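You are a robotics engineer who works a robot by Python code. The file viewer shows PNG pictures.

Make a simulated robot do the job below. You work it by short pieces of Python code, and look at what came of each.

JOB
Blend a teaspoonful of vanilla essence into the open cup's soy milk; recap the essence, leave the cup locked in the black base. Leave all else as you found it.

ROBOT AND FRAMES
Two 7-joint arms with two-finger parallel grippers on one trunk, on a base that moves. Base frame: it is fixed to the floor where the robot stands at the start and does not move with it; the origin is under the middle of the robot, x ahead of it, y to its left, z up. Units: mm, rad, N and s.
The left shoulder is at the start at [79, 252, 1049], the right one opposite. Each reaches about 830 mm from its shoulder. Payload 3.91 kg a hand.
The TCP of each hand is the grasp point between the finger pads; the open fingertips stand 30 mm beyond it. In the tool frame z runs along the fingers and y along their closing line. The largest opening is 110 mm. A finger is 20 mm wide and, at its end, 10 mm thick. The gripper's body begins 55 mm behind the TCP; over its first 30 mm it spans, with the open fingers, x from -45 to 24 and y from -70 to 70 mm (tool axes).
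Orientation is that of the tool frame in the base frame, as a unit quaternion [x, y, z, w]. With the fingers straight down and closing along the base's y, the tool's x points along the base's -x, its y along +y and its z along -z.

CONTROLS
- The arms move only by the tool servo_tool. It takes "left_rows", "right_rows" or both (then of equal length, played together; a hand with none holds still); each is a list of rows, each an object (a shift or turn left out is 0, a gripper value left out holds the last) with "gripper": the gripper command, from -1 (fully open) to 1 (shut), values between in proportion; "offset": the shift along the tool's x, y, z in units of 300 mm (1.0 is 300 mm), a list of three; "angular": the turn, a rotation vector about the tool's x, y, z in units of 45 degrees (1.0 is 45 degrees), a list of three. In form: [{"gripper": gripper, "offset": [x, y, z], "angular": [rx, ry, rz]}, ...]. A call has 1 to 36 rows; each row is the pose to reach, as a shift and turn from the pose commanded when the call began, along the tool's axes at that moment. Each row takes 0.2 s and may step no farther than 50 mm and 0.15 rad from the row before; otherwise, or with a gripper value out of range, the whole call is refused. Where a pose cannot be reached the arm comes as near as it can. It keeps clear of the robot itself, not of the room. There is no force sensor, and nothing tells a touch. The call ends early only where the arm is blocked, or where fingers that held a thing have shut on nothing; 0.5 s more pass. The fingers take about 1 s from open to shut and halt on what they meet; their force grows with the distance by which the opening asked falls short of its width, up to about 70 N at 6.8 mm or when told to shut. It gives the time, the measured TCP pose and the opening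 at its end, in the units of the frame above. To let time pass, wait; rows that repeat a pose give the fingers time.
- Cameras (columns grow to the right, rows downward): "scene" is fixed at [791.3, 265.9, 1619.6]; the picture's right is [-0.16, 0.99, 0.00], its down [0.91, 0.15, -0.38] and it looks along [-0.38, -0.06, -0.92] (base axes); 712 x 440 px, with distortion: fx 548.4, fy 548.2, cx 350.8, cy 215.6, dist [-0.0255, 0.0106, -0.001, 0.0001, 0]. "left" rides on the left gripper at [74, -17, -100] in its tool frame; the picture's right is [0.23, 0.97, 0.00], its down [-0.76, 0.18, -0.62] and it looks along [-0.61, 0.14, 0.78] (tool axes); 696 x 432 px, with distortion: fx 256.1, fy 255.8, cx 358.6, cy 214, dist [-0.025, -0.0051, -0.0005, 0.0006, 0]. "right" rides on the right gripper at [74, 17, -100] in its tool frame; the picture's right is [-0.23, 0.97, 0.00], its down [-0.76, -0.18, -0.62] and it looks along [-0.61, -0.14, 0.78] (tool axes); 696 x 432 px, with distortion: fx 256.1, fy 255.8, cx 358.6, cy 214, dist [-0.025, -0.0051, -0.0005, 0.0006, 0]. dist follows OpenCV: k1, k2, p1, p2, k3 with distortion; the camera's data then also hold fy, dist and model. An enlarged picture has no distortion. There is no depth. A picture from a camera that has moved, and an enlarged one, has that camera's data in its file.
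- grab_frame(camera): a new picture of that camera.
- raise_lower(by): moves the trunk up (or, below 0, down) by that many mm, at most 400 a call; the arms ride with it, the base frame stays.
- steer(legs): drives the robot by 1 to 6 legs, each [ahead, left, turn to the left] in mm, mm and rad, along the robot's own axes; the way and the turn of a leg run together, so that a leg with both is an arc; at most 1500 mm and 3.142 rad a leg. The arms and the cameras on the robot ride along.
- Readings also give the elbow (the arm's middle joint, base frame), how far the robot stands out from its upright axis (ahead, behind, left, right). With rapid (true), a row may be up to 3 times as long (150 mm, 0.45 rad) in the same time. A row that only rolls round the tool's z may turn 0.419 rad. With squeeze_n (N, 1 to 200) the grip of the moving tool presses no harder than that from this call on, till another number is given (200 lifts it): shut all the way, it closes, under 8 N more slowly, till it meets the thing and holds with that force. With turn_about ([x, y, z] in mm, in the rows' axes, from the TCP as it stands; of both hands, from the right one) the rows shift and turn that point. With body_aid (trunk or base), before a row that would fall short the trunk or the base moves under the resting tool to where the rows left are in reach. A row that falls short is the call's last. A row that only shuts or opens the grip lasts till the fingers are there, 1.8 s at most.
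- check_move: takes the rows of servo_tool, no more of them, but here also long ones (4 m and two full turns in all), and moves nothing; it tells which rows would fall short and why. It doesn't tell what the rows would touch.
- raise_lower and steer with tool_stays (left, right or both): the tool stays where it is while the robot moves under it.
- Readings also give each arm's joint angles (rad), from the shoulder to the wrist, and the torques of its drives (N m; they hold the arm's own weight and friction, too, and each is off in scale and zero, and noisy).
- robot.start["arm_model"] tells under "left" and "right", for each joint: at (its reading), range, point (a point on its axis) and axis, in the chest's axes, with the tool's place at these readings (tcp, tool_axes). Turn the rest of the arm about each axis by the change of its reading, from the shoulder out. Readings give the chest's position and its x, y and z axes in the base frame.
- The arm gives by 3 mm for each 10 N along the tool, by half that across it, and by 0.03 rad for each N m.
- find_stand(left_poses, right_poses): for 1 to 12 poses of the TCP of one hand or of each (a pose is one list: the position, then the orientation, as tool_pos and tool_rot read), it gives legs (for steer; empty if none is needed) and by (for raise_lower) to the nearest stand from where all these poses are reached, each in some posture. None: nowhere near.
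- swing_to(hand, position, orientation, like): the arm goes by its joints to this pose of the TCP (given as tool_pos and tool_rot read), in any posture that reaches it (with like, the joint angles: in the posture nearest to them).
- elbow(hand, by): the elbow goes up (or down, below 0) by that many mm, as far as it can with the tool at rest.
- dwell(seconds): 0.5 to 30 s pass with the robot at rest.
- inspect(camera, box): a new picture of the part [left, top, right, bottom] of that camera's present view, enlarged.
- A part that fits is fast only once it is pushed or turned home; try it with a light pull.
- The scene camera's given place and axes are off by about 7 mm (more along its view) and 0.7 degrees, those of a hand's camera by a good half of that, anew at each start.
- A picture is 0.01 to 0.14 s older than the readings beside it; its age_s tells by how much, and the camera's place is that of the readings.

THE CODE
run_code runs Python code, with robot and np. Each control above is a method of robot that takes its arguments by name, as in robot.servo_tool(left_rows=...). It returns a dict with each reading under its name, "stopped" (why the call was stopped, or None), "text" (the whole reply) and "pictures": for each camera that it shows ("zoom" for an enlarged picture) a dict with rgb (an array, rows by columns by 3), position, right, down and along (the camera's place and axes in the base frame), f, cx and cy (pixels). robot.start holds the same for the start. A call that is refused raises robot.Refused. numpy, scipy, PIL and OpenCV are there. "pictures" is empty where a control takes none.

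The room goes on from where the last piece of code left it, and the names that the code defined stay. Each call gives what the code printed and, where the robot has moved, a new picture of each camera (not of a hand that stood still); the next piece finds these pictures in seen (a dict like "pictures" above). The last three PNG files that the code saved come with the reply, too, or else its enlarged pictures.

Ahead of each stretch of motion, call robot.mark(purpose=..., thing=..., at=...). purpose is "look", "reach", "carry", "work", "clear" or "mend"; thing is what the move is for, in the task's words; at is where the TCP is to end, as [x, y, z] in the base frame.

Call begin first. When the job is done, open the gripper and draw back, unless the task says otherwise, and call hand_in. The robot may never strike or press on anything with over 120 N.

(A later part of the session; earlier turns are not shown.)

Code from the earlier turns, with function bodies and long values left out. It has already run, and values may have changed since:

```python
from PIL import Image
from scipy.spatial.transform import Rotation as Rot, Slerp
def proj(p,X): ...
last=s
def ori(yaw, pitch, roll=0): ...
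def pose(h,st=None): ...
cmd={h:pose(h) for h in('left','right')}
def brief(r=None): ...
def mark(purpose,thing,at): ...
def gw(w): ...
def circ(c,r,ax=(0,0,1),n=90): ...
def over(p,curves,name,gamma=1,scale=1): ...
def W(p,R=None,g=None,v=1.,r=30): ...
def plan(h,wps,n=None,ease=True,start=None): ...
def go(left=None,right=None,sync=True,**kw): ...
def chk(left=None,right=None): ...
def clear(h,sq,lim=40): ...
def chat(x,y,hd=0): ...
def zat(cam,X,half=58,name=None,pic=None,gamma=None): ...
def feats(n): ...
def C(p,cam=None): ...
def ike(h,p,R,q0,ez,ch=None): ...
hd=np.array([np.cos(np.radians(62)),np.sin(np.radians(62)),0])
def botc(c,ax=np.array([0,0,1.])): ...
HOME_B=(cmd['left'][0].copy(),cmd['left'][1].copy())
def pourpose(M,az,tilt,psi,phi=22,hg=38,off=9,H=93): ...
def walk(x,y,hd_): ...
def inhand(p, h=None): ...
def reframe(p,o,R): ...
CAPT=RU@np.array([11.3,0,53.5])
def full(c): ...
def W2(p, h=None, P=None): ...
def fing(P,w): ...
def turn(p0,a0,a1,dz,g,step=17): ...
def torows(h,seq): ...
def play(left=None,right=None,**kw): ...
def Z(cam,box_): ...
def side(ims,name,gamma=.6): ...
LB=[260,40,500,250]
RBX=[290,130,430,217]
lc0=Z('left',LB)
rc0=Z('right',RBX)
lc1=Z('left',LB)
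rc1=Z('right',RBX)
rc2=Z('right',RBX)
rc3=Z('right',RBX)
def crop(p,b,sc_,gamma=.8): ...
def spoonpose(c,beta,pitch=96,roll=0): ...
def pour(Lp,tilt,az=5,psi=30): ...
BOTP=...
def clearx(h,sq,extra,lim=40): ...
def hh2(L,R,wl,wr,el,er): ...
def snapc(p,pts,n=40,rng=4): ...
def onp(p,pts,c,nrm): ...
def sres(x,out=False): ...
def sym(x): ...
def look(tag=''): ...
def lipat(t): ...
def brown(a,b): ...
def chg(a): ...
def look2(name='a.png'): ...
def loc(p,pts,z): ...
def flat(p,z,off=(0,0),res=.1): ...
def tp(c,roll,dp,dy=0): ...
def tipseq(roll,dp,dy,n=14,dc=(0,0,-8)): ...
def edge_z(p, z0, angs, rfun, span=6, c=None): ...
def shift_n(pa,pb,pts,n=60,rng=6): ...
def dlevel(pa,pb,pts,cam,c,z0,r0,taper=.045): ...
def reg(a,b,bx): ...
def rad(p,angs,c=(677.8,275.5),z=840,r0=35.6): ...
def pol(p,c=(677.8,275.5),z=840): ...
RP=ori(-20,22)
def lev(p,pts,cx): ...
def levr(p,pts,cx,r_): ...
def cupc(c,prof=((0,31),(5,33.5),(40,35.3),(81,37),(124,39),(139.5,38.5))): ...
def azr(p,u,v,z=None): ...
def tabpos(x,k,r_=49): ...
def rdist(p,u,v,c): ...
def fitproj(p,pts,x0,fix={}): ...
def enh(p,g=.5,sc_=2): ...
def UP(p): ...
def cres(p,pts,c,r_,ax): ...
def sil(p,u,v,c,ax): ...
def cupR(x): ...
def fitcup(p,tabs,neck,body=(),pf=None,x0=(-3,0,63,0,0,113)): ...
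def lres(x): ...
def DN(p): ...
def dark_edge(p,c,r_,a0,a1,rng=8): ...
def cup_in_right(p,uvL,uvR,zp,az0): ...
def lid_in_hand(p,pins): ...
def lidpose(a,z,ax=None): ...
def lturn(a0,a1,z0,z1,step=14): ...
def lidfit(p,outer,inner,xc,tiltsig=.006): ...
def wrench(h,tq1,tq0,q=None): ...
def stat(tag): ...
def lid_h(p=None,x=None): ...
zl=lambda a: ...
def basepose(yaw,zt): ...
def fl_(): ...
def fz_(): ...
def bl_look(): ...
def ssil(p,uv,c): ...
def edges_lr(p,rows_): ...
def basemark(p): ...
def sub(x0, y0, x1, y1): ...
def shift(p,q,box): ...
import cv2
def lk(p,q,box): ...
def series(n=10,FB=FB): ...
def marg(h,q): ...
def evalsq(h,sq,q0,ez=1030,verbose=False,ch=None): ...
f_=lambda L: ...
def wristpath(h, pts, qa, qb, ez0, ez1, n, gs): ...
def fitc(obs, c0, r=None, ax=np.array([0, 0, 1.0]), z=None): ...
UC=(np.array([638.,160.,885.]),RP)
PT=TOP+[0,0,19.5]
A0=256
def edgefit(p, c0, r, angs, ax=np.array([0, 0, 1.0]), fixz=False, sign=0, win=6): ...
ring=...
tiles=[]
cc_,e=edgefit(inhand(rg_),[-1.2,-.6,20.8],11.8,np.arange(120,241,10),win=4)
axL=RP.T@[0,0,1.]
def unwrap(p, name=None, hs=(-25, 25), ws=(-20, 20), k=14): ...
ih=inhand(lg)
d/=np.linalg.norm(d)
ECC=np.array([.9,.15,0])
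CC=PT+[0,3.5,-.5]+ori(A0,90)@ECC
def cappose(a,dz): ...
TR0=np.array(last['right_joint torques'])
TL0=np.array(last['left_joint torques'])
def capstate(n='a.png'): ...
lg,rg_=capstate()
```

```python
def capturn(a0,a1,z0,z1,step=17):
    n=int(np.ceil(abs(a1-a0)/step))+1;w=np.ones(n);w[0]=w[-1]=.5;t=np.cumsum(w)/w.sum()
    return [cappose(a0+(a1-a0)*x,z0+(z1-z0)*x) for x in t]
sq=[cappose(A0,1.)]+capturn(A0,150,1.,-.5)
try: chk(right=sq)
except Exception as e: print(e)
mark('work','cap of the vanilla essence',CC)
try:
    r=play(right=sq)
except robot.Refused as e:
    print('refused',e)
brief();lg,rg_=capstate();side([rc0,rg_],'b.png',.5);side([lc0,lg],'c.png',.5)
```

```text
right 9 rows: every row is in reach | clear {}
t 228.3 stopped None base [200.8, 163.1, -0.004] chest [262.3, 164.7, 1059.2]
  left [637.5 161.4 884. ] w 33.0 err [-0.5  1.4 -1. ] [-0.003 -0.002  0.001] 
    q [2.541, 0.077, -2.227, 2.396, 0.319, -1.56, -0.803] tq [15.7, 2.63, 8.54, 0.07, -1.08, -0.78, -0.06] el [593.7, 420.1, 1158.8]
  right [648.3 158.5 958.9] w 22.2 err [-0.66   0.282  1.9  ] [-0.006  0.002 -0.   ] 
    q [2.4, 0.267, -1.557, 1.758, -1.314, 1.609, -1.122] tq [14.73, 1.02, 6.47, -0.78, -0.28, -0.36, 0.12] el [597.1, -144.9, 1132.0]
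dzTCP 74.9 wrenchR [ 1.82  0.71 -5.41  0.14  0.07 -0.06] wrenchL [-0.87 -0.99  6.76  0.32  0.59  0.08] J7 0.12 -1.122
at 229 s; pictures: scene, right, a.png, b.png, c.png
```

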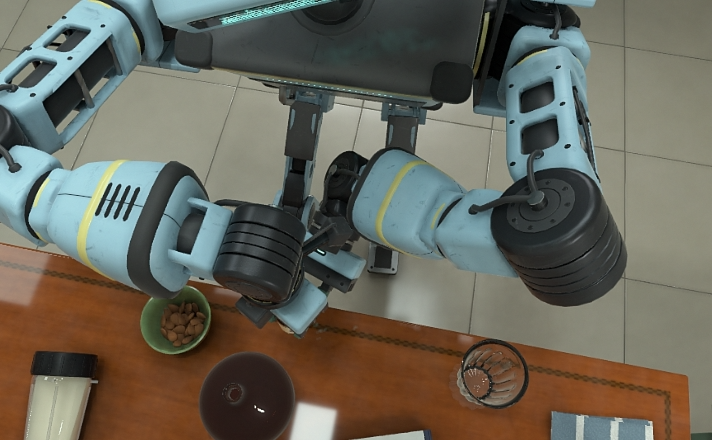

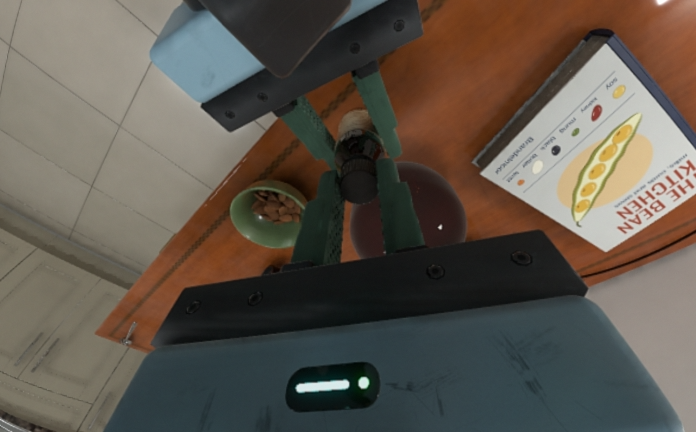

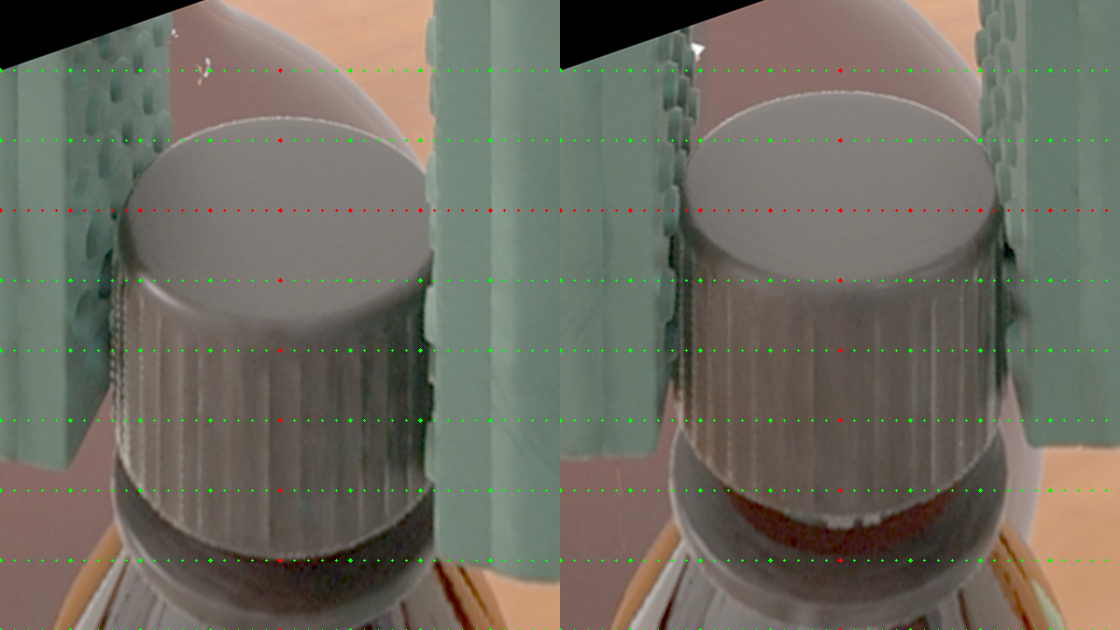

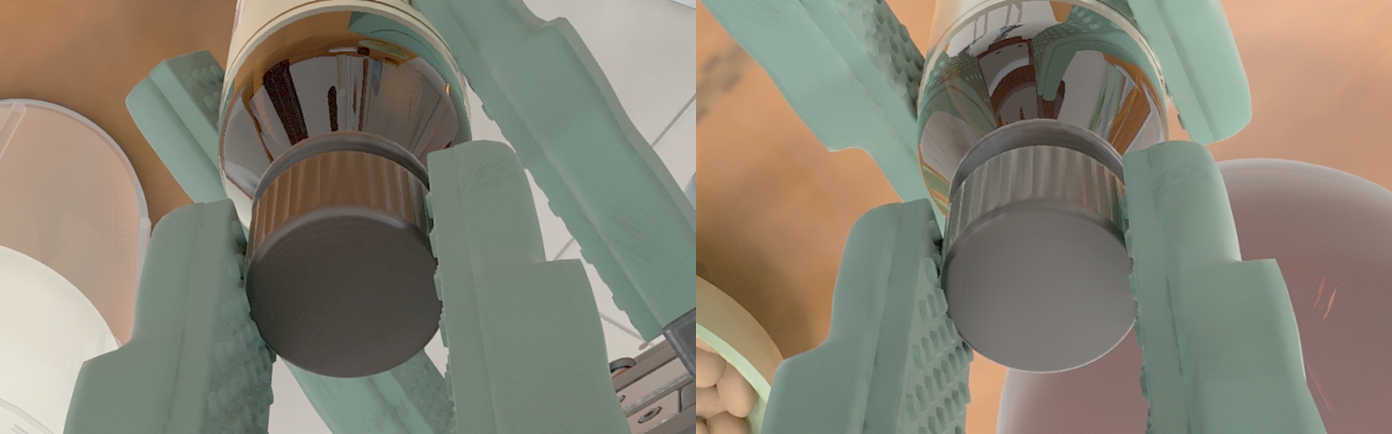

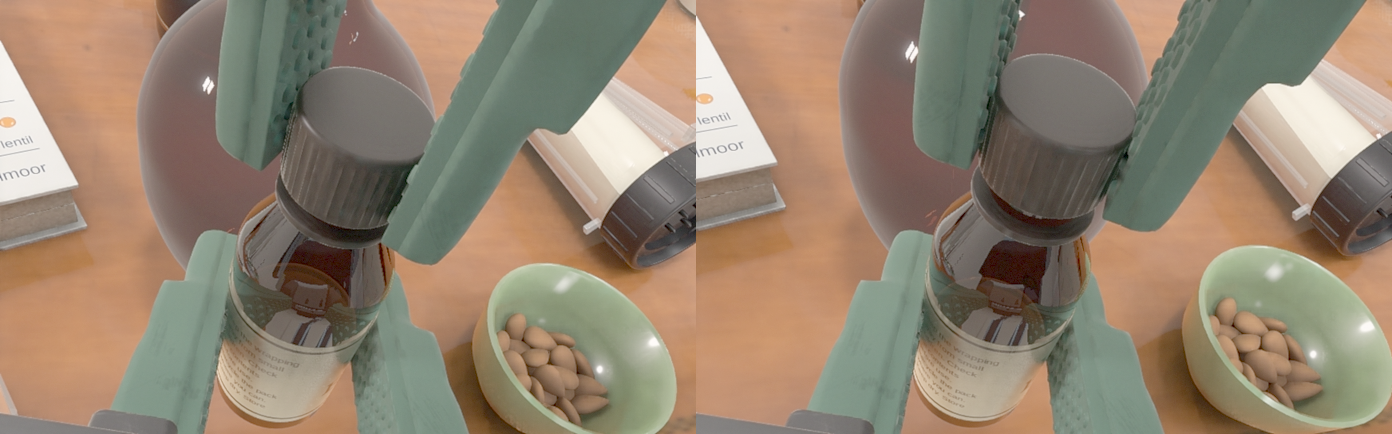

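```python
mark('work','cap of the vanilla essence',CC)
r=play(right=capturn(150,-33,-.5,-2.2))
brief();lg,rg_=capstate();side([rc0,rg_],'b.png',.5);side([lc0,lg],'c.png',.5)
```

```text
t 231.6 stopped None base [200.8, 163.1, -0.004] chest [262.5, 165.8, 1059.9]
  left [637.2 161.7 884.4] w 33.0 err [-0.8  1.7 -0.6] [-0.006 -0.    -0.027] 
    q [2.543, 0.087, -2.244, 2.405, 0.283, -1.539, -0.803] tq [14.85, 2.86, 8.72, -1.15, -0.95, -1.06, 0.24] el [595.7, 422.8, 1160.1]
  right [647.3 157.8 956.5] w 22.6 err [-0.282 -1.614  1.2  ] [-0.007 -0.004  0.025] 
    q [2.66, 0.23, -1.857, 1.768, -1.105, 1.346, 1.962] tq [14.94, 0.9, 6.22, -3.31, 0.42, -0.83, 0.93] el [567.6, -133.2, 1204.3]
dzTCP 72.1 wrenchR [ 9.21  7.12 -3.59 -0.58  1.85 -0.89] wrenchL [ 0.21 -4.65  3.93  0.21  0.17  1.  ] J7 0.93 1.962
at 232 s; pictures: scene, right, a.png, b.png, c.png
```

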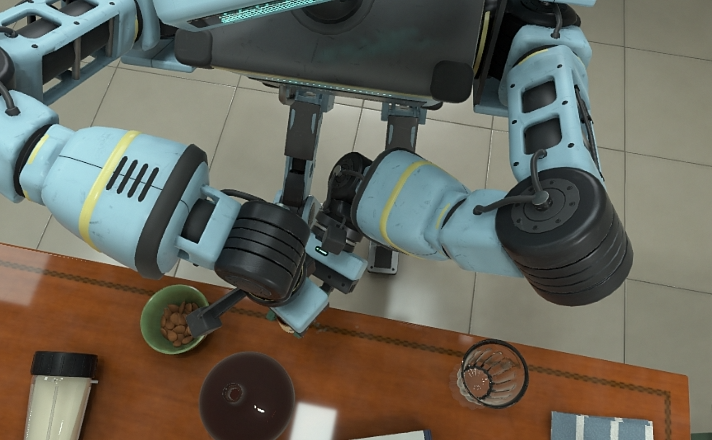

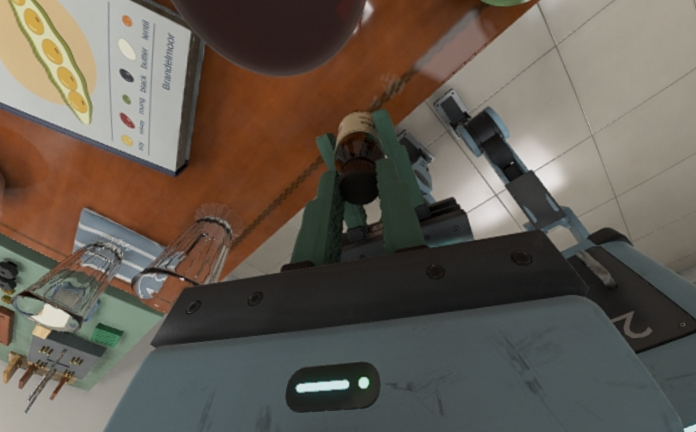

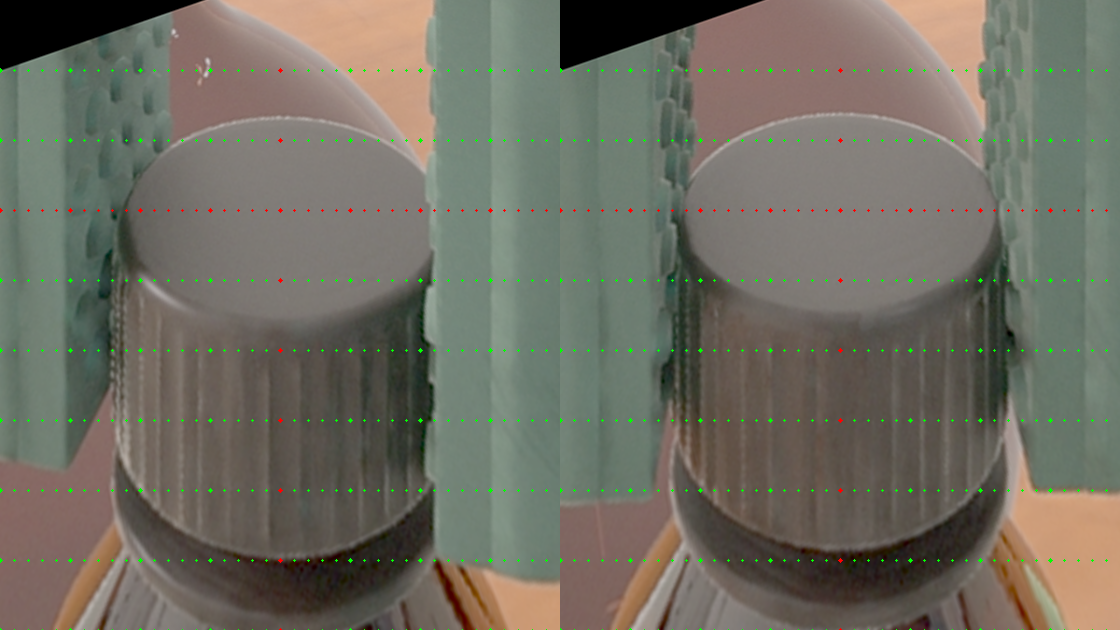

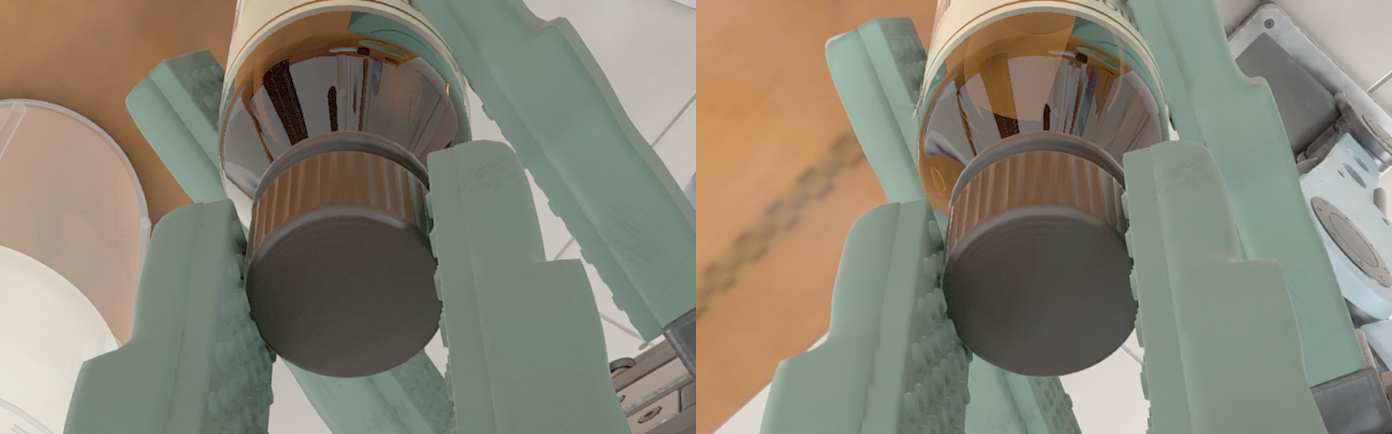

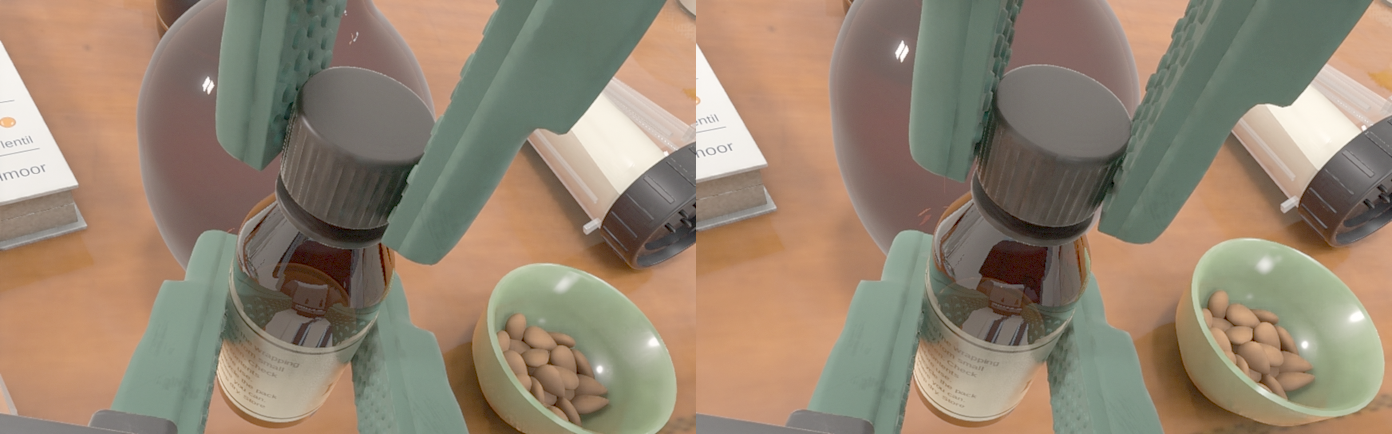

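```python
lgA=lg
mark('work','cap of the vanilla essence',CC)
r=play(right=[cappose(-36.5,-2),cappose(-40,-1.5)]);brief();lgB,_=capstate()
ye=np.degrees(Rot.from_matrix(pose('right')[1]@cmd['right'][1].T).as_rotvec()[2]-Rot.from_matrix(pose('left')[1]@cmd['left'][1].T).as_rotvec()[2]);print('windup',ye)
AE=-40+min(ye,5)*.8
r=play(right=[cappose(AE,1.5),cappose(AE,4.5)]);brief();lgC,rg_=capstate()
Image.fromarray(np.hstack([unwrap(x,hs=(-32,12),ws=(-14,14)) for x in (lc0,lgA,lgB,lgC)])).save('a.png');side([lc0,lgC],'c.png',.5)
```

```text
t 232.5 stopped None base [200.8, 163.1, -0.004] chest [262.4, 166.0, 1059.9]
  left [637.4 161.3 884.5] w 33.0 err [-0.6  1.3 -0.5] [-0.003 -0.001 -0.022] 
    q [2.543, 0.086, -2.241, 2.402, 0.288, -1.538, -0.805] tq [15.26, 2.82, 8.14, -1.08, -0.66, -1.16, 0.34] el [595.1, 423.2, 1159.8]
  right [647.1 157.5 956.5] w 22.2 err [-0.562 -1.992  0.5  ] [-0.004 -0.005  0.03 ] 
    q [2.672, 0.229, -1.871, 1.772, -1.096, 1.332, 2.072] tq [14.85, 2.23, 5.91, -2.93, 0.3, -0.46, 0.89] el [567.2, -132.9, 1205.3]
dzTCP 72.0 wrenchR [ 7.74  2.25 -3.51 -0.03  1.51 -0.84] wrenchL [ 0.1  -3.46  3.91  0.19  0.27  1.1 ] J7 0.89 2.072
windup 2.9533049037971133
t 234.1 stopped None base [200.8, 163.1, -0.004] chest [262.5, 165.8, 1059.9]
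  left [637.6 161.2 886.5] w 33.0 err [-0.4  1.2  1.5] [-0.007 -0.004 -0.012] 
    q [2.545, 0.082, -2.232, 2.4, 0.304, -1.553, -0.803] tq [12.3, 2.4, 5.55, 0.77, 0.06, -0.12, 0.09] el [594.9, 420.2, 1160.1]
  right [646.8 157.6 960.3] w 22.1 err [-0.834 -1.867 -1.7  ] [-0.004 -0.007  0.012] 
    q [2.674, 0.229, -1.864, 1.768, -1.096, 1.34, 2.051] tq [18.1, 2.41, 8.72, -3.71, 0.27, -0.3, 0.5] el [570.4, -133.6, 1210.0]
dzTCP 73.8 wrenchR [ 7.52  3.56  5.58 -0.41  1.57 -0.46] wrenchL [-0.97  1.29 -3.86 -0.07  0.03  0.06] J7 0.5 2.051
at 234 s; pictures: scene, right, a.png, c.png
```

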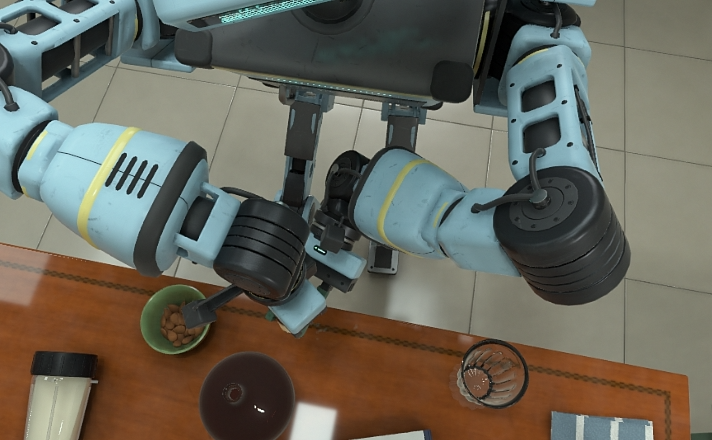

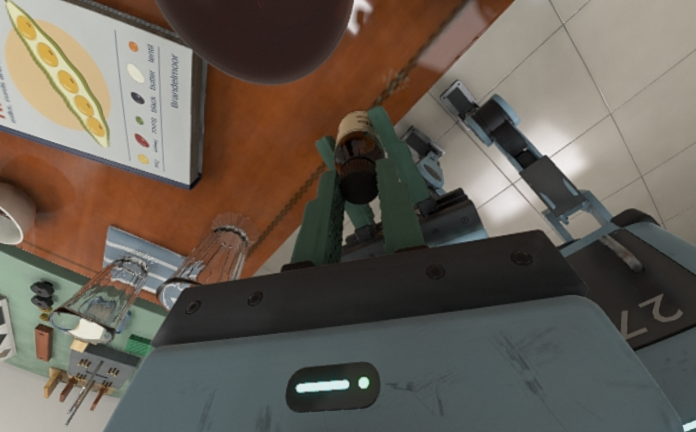

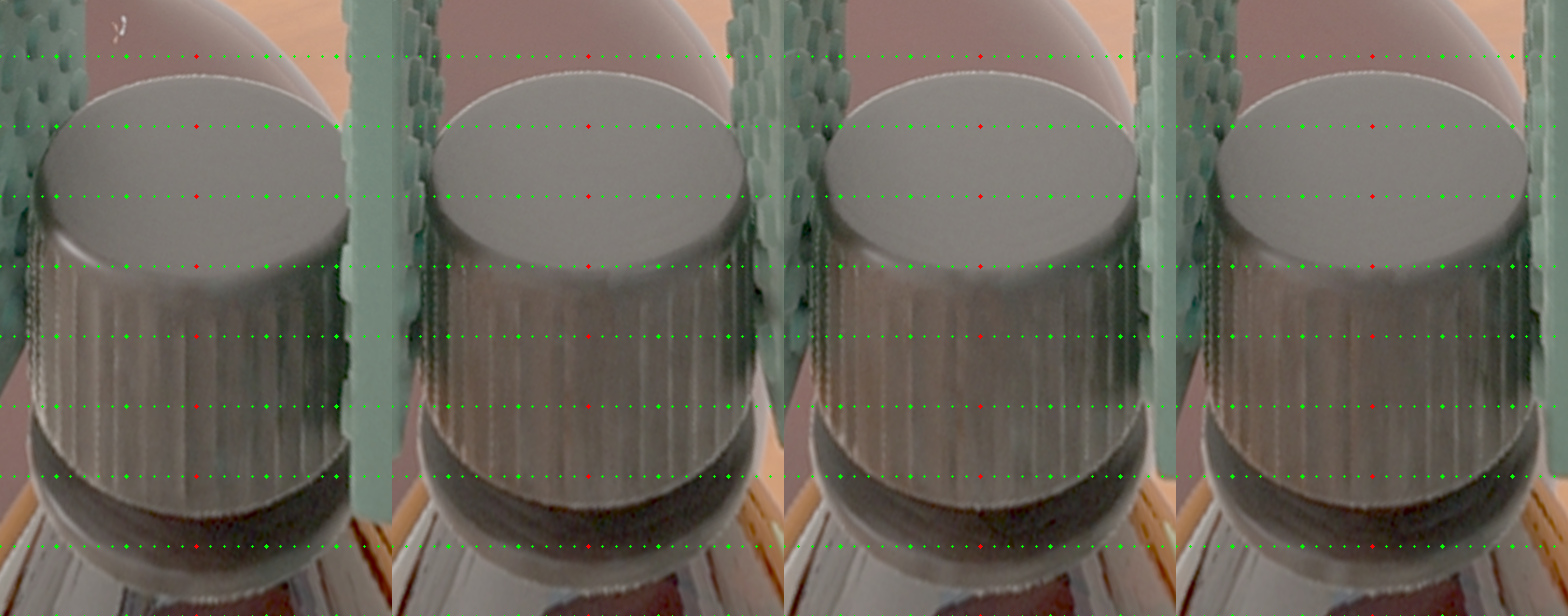

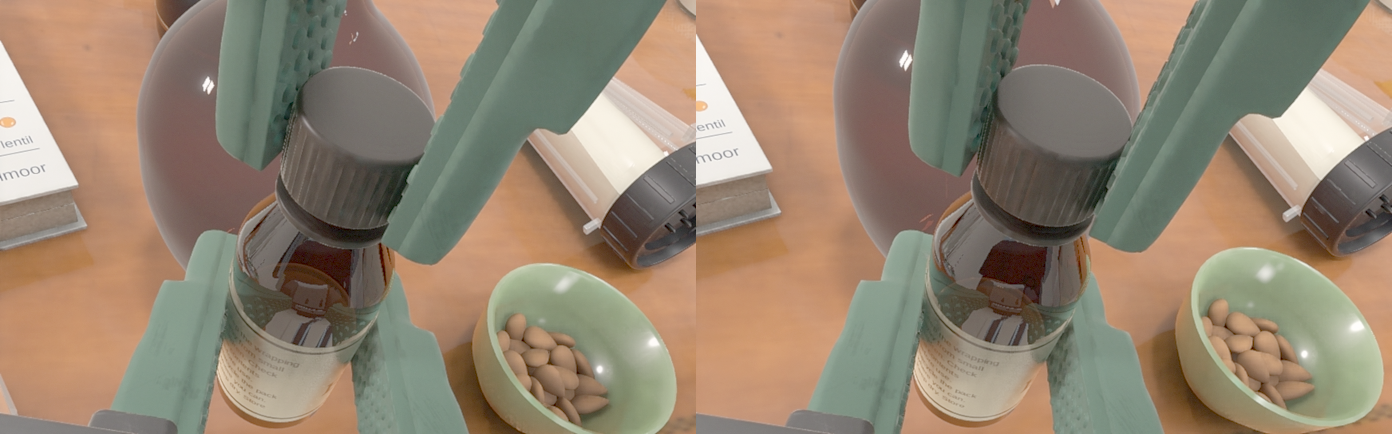

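```python
pG,RB=HOME_B
for st in [(374,122,0),(374,163,0),(360,163,0),(350,163,0)]:
    ch=chat(*st);print(st,[ike('left',p_,RB,np.array([1.87,.54,-1.62,.93,.27,-1.4,-1.32]),1030,ch) for p_ in (pG,)])
pr,Rr_,_=cappose(AE,1.)
srr=[(pr,Rr_,1),(pr,Rr_,gw(50))]+plan('right',[W(pr+[0,0,70],v=.7,r=35),W((530,-150,1070),ori(10,90),gw(70))],start=(pr,Rr_,gw(50)))
LW=(np.array([735.,270.,1030.]),ori(0,22))
sll=[(UC[0],RP,1)]*7+plan('left',[W((660,185,960),ori(-14,22),r=50),W(*LW)])
n=max(len(sll),len(srr));sll+=[sll[-1]]*(n-len(sll));srr+=[srr[-1]]*(n-len(srr))
print([hh2(a,b,33,50,BOTP,np.zeros((0,3))) for a,b in zip(sll,srr)],clearx('left',sll,BOTP))
chk(left=sll,right=srr)
evalsq('left',sll,last['left_joint angles'],1120)
ws=[(LW[0]+[t,0,0],LW[1],1) for t in np.linspace(0,175,8)];print(clear('left',ws,80),clearx('left',ws,BOTP,80),clear('right',[(srr[-1][0]+[t,0,0],srr[-1][1],gw(70)) for t in np.linspace(0,175,8)],100))
```

```text
(374, 122, 0) [(array([ 2.155,  0.41 , -2.354,  0.918,  0.796, -1.24 , -1.054]), np.float64(0.0), array([ 766.,  488., 1030.]))]
(374, 163, 0) [(array([ 2.154,  0.35 , -2.336,  0.936,  0.813, -1.31 , -1.036]), np.float64(0.0), array([ 773.,  509., 1030.]))]
(360, 163, 0) [(array([ 2.163,  0.258, -2.495,  0.812,  0.974, -1.211, -1.045]), np.float64(0.0), array([ 765.,  483., 1030.]))]
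(350, 163, 0) [(array([ 2.141,  0.208, -2.556,  0.706,  1.056, -1.159, -1.085]), np.float64(0.0), array([ 757.,  468., 1022.]))]
[13, 13, 15, 35, 55, 63, 87, 97, 123, 172, 221, 271, 303, 308] {'vase': 28}
left 14 rows: every row is in reach | clear {'vase': 31}
right 14 rows: every row is in reach | clear {}
left 14 rows; maxerr 0.0 minmarg 0.097 maxdq 0.16 hand {'vase': 31} arm {}
{} {} {}
at 236 s; pictures: scene
```

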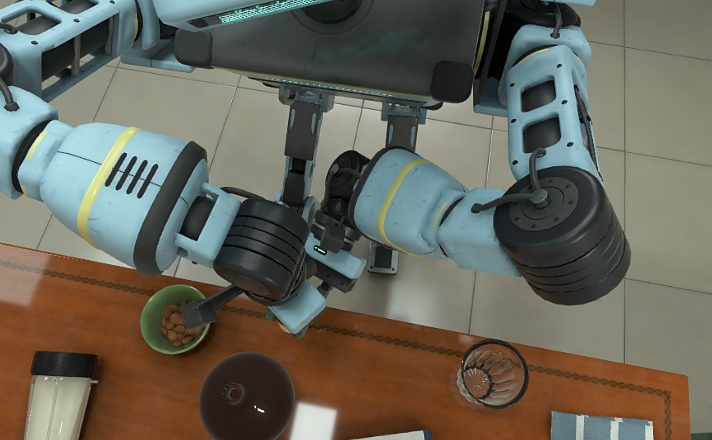

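```python
mark('clear','cap of the vanilla essence',srr[-1][0])
r=play(right=srr[:2])
mark('carry','vanilla essence bottle',pG)
r=play(left=sll[2:],right=srr[2:]);brief()
lf=full('left');zb_=zat('left',np.array([964,91,900.]),75);Image.fromarray(enh(zb_,.55)).save('a.png')
lg=Z('left',LB);side([lc0,lg],'b.png',.5)
```

```text
t 240.8 stopped None base [200.8, 163.1, -0.004] chest [262.2, 165.3, 1059.1]
  left [ 734.7  270.1 1030. ] w 33.0 err [-0.3  0.1  0. ] [ 0.     0.    -0.007] 
    q [2.648, 0.555, -1.888, 2.29, 0.682, -1.501, -1.278] tq [14.85, 1.2, 9.12, -1.9, -0.91, -0.14, 0.04] el [545.7, 569.8, 1183.4]
  right [ 529.  -151.4 1068.4] w 69.1 err [-1.  -1.4 -1.6] [-0.004 -0.     0.002] 
    q [2.731, 1.241, -1.44, 2.241, -0.967, 1.962, 0.96] tq [7.96, -5.66, 5.24, -2.89, -0.11, -0.13, 0.07] el [392.6, -390.7, 1126.1]
at 242 s; pictures: scene, right, left, a.png, b.png
```

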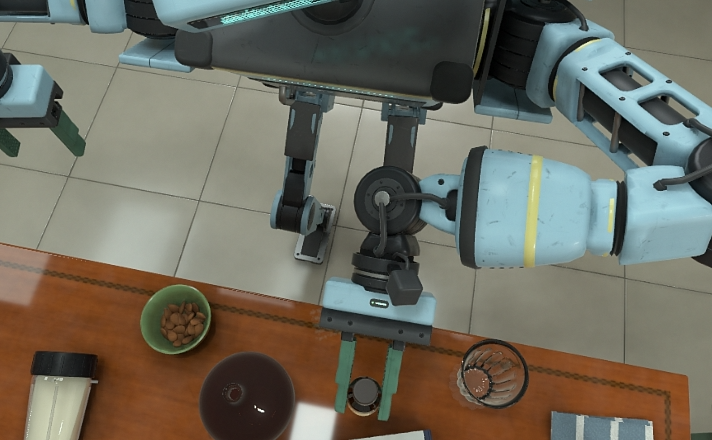

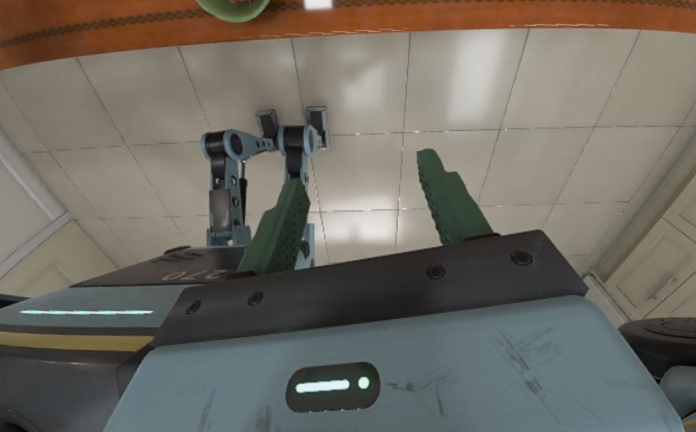

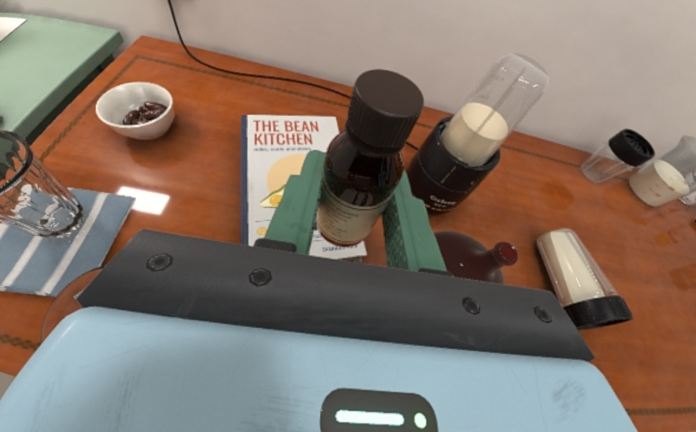

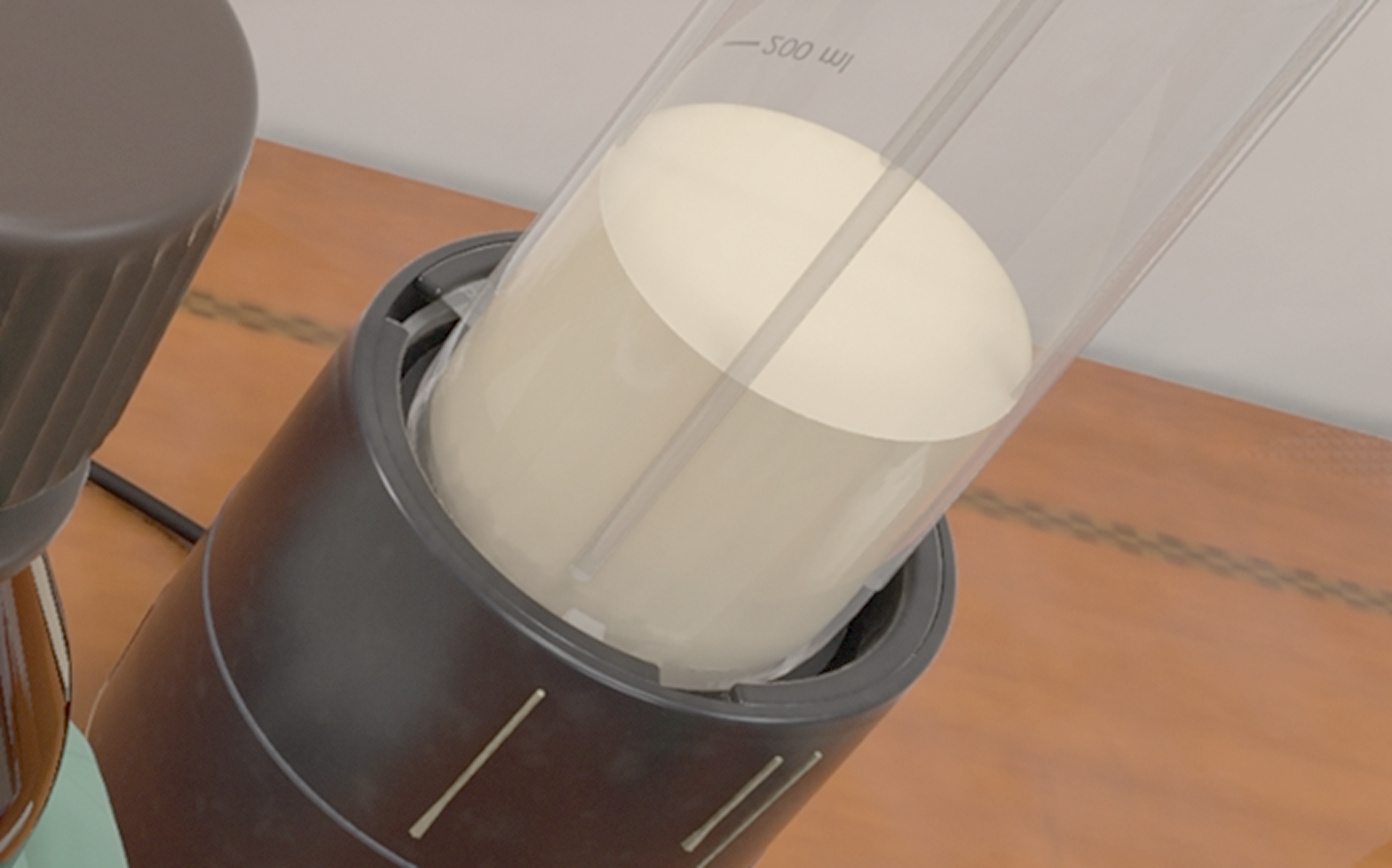

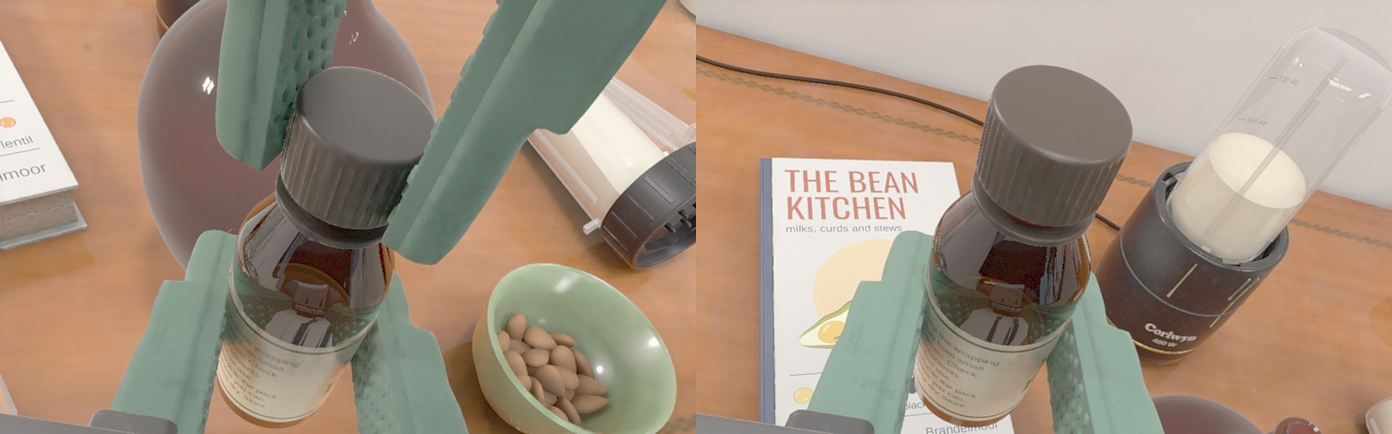

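```python
mark('carry','vanilla essence bottle',pG)
r=walk(374,150,0);brief()
wl=[W(pG+[0,0,120]-40*hd,RB,r=70),W(pG+[0,0,45],RB,v=.7,r=15),W(pG+[0,0,16],RB,v=.4)]
sl=plan('left',wl);chk(left=sl+[(pG,RB,1)]);print(clearx('left',sl,BOTP))
for ez in (1150,1050,950): evalsq('left',sl,last['left_joint angles'],ez)
```

```text
t 243.6 stopped None base [374.5, 151.7, 0.003] chest [436.0, 153.9, 1059.3]
  left [ 906.7  260.3 1029.4] w 33.0 err [0. 0. 0.] [0. 0. 0.] 
    q [2.648, 0.555, -1.888, 2.292, 0.684, -1.503, -1.278] tq [14.59, 1.05, 9.46, -2.15, -0.87, -0.14, -0.01] el [717.6, 560.3, 1183.3]
  right [ 703.7 -161.6 1067.8] w 69.1 err [0. 0. 0.] [0. 0. 0.] 
    q [2.731, 1.241, -1.44, 2.241, -0.967, 1.962, 0.96] tq [8.58, -4.94, 5.4, -2.9, -0.01, -0.12, 0.09] el [567.0, -403.1, 1126.8]
left 15 rows: every row is in reach | clear {'dates': 9, 'book': 26, 'table': 22}
{'table': 17}
left 14 rows; maxerr 0.3 minmarg 0.01 maxdq 0.18 hand {'dates': 11, 'table': 38} arm {'book': 34}
left 14 rows; maxerr 0.0 minmarg 0.122 maxdq 0.51 hand {'dates': 11, 'table': 38} arm {'book': 34}
left 14 rows; maxerr 0.0 minmarg 0.11 maxdq 0.88 hand {'dates': 11, 'table': 38} arm {'glass1': 24, 'glass2': 7, 'book': 34}
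at 244 s; pictures: scene, right, left
```

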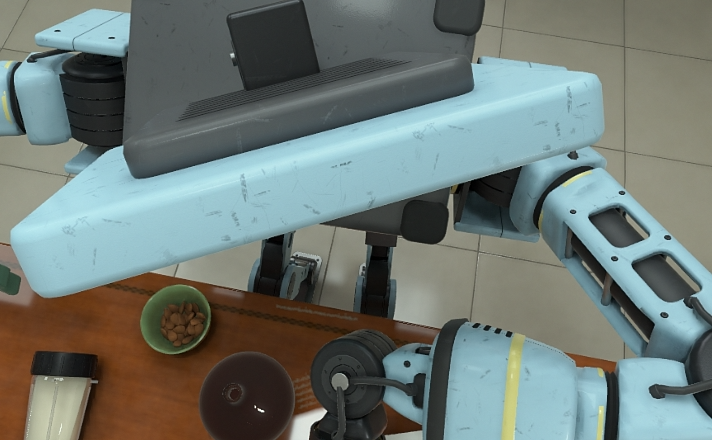

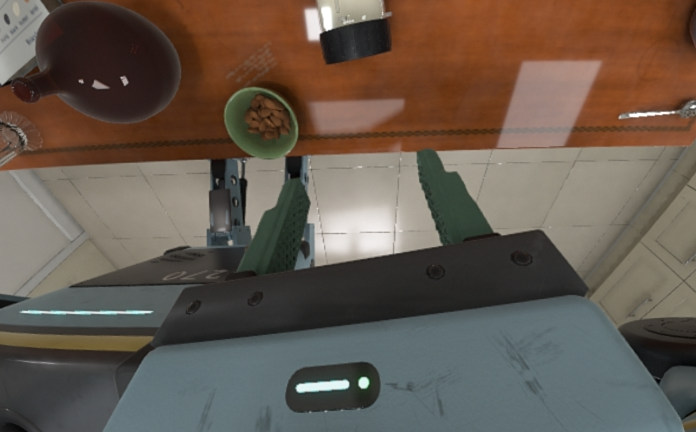

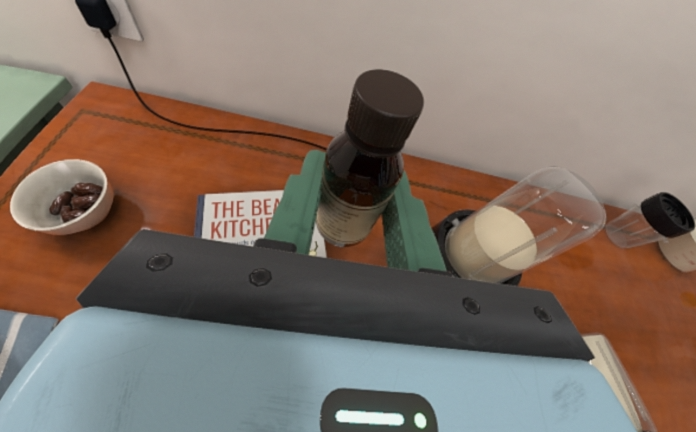

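```python
pH=pG+[3,-1.5,0]
sl=plan('left',[W(pH+[0,0,125]-35*hd,RB,r=70),W(pH+[0,0,50],RB,v=.7)])
mark('carry','vanilla essence bottle',pH)
r=play(left=sl);brief()
lf=full('left');over(C(lf),[circ((1114,586,759),17),circ((982,600,812),54)],'a.png',.6,2)
evalsq('left',plan('left',[W(pH,RB,v=.4)]),last['left_joint angles'],last['left_elbow'][2]-30)
```

```text
t 246.9 stopped None base [374.9, 151.7, 0.003] chest [435.9, 154.0, 1059.3]
  left [1110.6  580.1  851.7] w 33.0 err [0.518 1.468 0.329] [-0.001 -0.002 -0.001] 
    q [2.171, 0.447, -2.105, 0.997, 0.668, -1.4, -1.182] tq [22.12, 0.86, 7.02, -2.24, -0.78, -0.37, 0.04] el [762.6, 528.0, 1037.9]
  right [ 703.6 -161.5 1068. ] w 69.1 err [-0.1  0.1  0.2] [0. 0. 0.] 
    q [2.73, 1.241, -1.44, 2.241, -0.967, 1.962, 0.96] tq [8.41, -5.23, 5.34, -3.0, -0.01, -0.06, 0.05] el [567.0, -403.1, 1126.8]
left 5 rows; maxerr 0.0 minmarg 0.456 maxdq 0.27 hand {'dates': 12, 'book': 26, 'table': 22} arm {'book': 18}
at 247 s; pictures: scene, left, a.png
```

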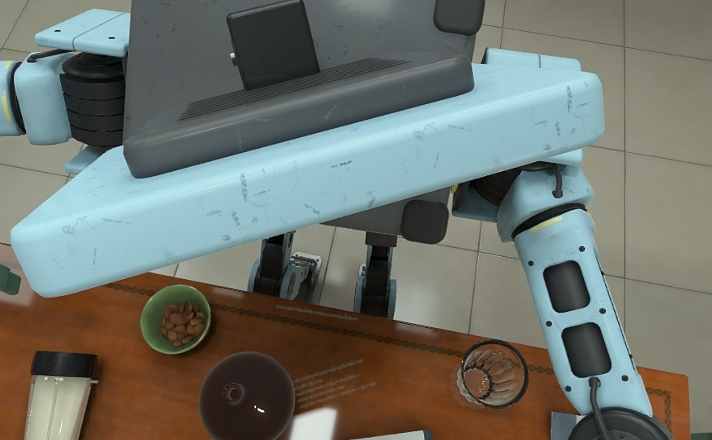

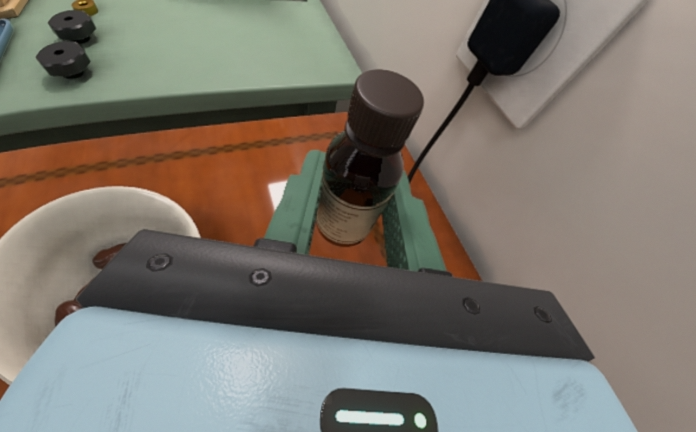

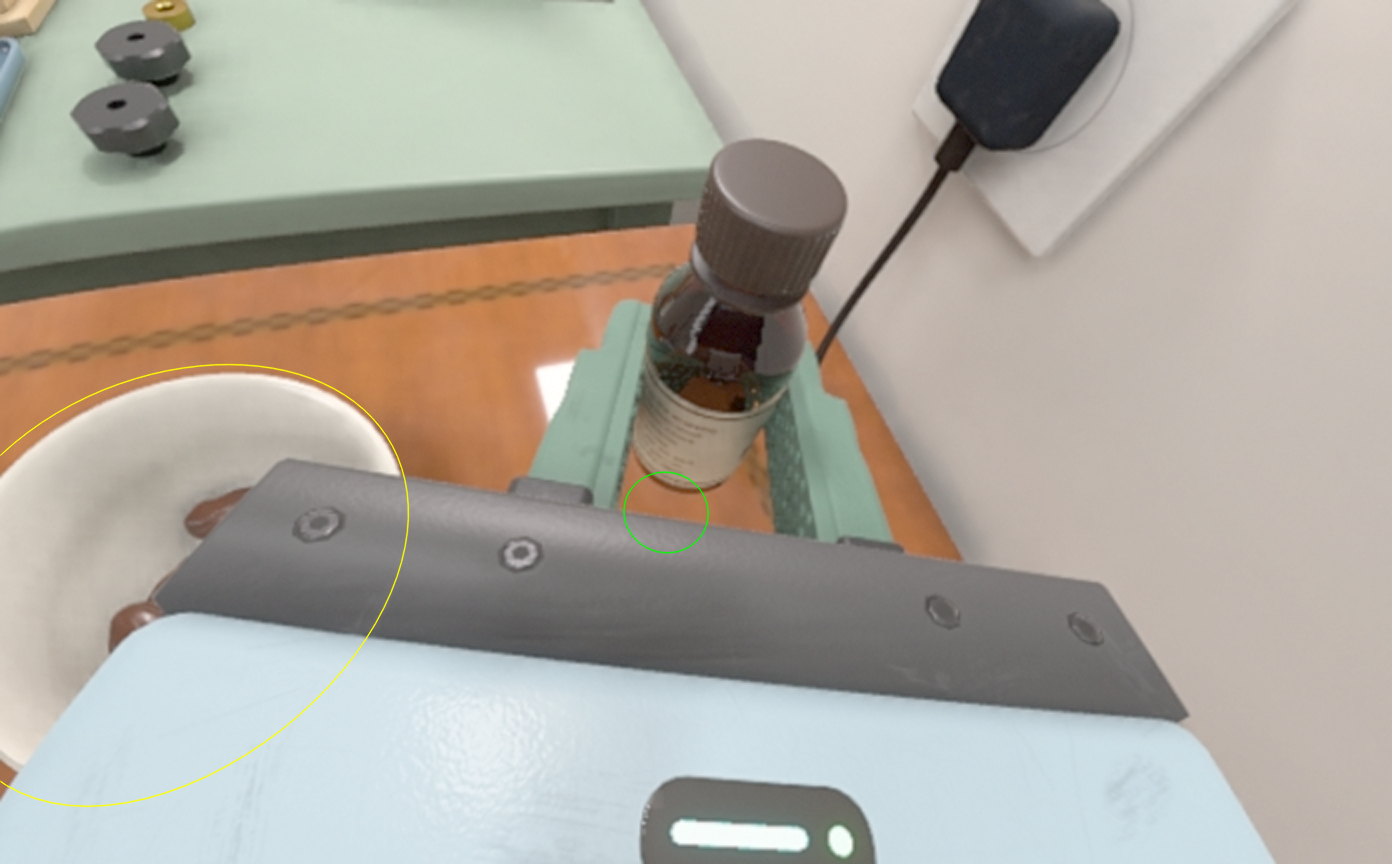

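```python
pD=pH+[0,0,-1.2]
TL1=np.array(last['left_joint torques'])
mark('carry','vanilla essence bottle',pD)
r=go(left=[W(pD+[0,0,10],v=.45,r=0),W(pD,v=.15)]);brief()
print(wrench('left',last['left_joint torques'],TL1))
lg=Z('left',[290,170,410,265]);Image.fromarray(enh(lg,.5)).save('a.png')
```

```text
t 248.3 stopped None base [374.9, 151.7, 0.003] chest [435.9, 153.9, 1059.3]
  left [1112.1  578.5  802.5] w 33.0 err [ 2.018 -0.132  2.329] [-0.    -0.002  0.002] 
    q [2.063, 0.4, -2.1, 0.887, 0.634, -1.346, -1.138] tq [21.75, 1.22, 6.05, -2.19, -0.73, -0.25, -0.04] el [765.3, 513.9, 1007.5]
  right [ 703.6 -161.6 1068.1] w 69.1 err [-0.1  0.   0.3] [0. 0. 0.] 
    q [2.731, 1.241, -1.44, 2.241, -0.967, 1.962, 0.96] tq [8.41, -5.2, 5.42, -2.58, -0.05, -0.14, 0.05] el [567.0, -403.1, 1126.8]
[-0.773  1.132 -0.933  0.01  -0.048 -0.323]
at 248 s; pictures: scene, left, a.png
```

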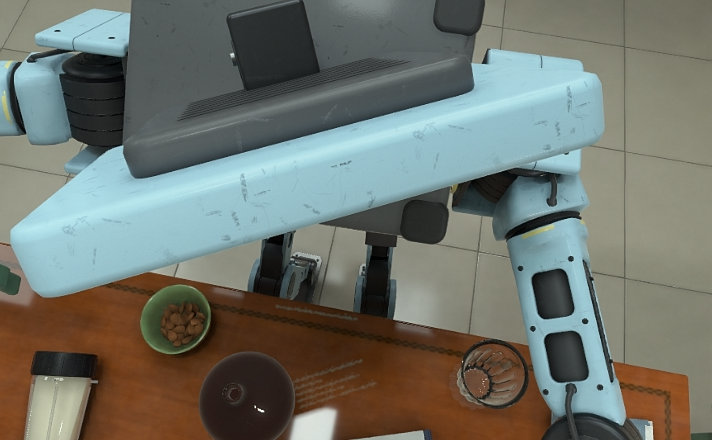

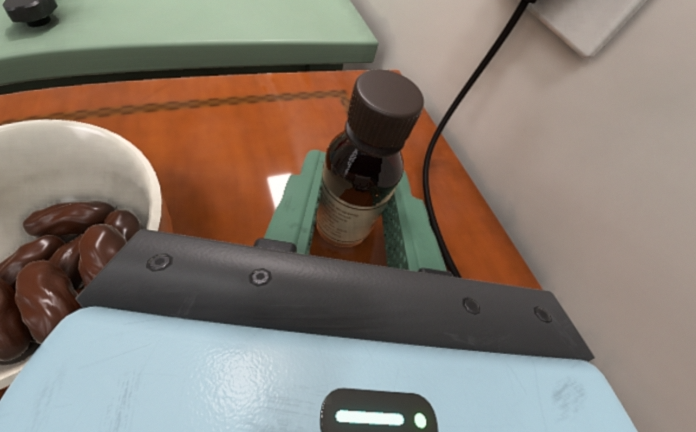

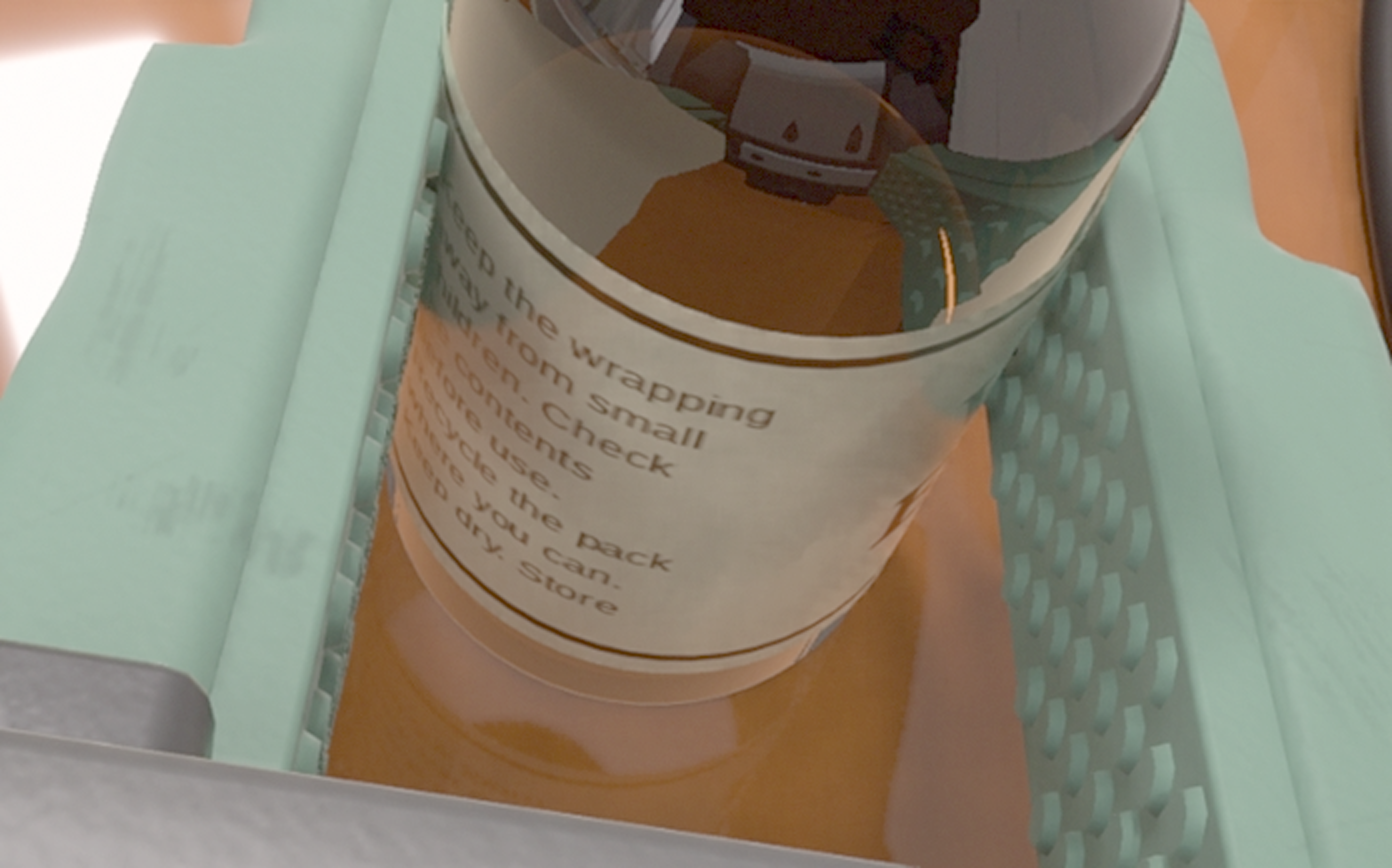

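```python
lg0_=lg;TL2=np.array(last['left_joint torques'])
pD=pD+[0,0,-3]
mark('carry','vanilla essence bottle',pD)
r=play(left=[(pD,RB,1)]);brief()
print(wrench('left',last['left_joint torques'],TL2))
lg=Z('left',[290,170,410,265]);side([lg0_,lg],'a.png',.5)
```

```text
t 248.9 stopped None base [374.9, 151.7, 0.003] chest [435.5, 153.7, 1059.4]
  left [1112.1  578.4  802.4] w 33.0 err [ 2.018 -0.232  5.229] [ 0.    -0.001  0.005] 
    q [2.061, 0.398, -2.1, 0.883, 0.632, -1.346, -1.136] tq [19.12, 1.16, 5.57, -1.86, -0.41, 0.06, 0.1] el [763.5, 511.2, 1008.1]
  right [ 703.3 -161.8 1068.1] w 69.1 err [-0.4 -0.2  0.3] [0. 0. 0.] 
    q [2.731, 1.241, -1.44, 2.241, -0.967, 1.962, 0.96] tq [8.22, -4.99, 5.26, -2.56, -0.07, -0.14, 0.04] el [567.0, -403.1, 1126.8]
[ 2.563  0.176 -5.215  0.357 -0.228  0.291]
at 249 s; pictures: scene, a.png
```

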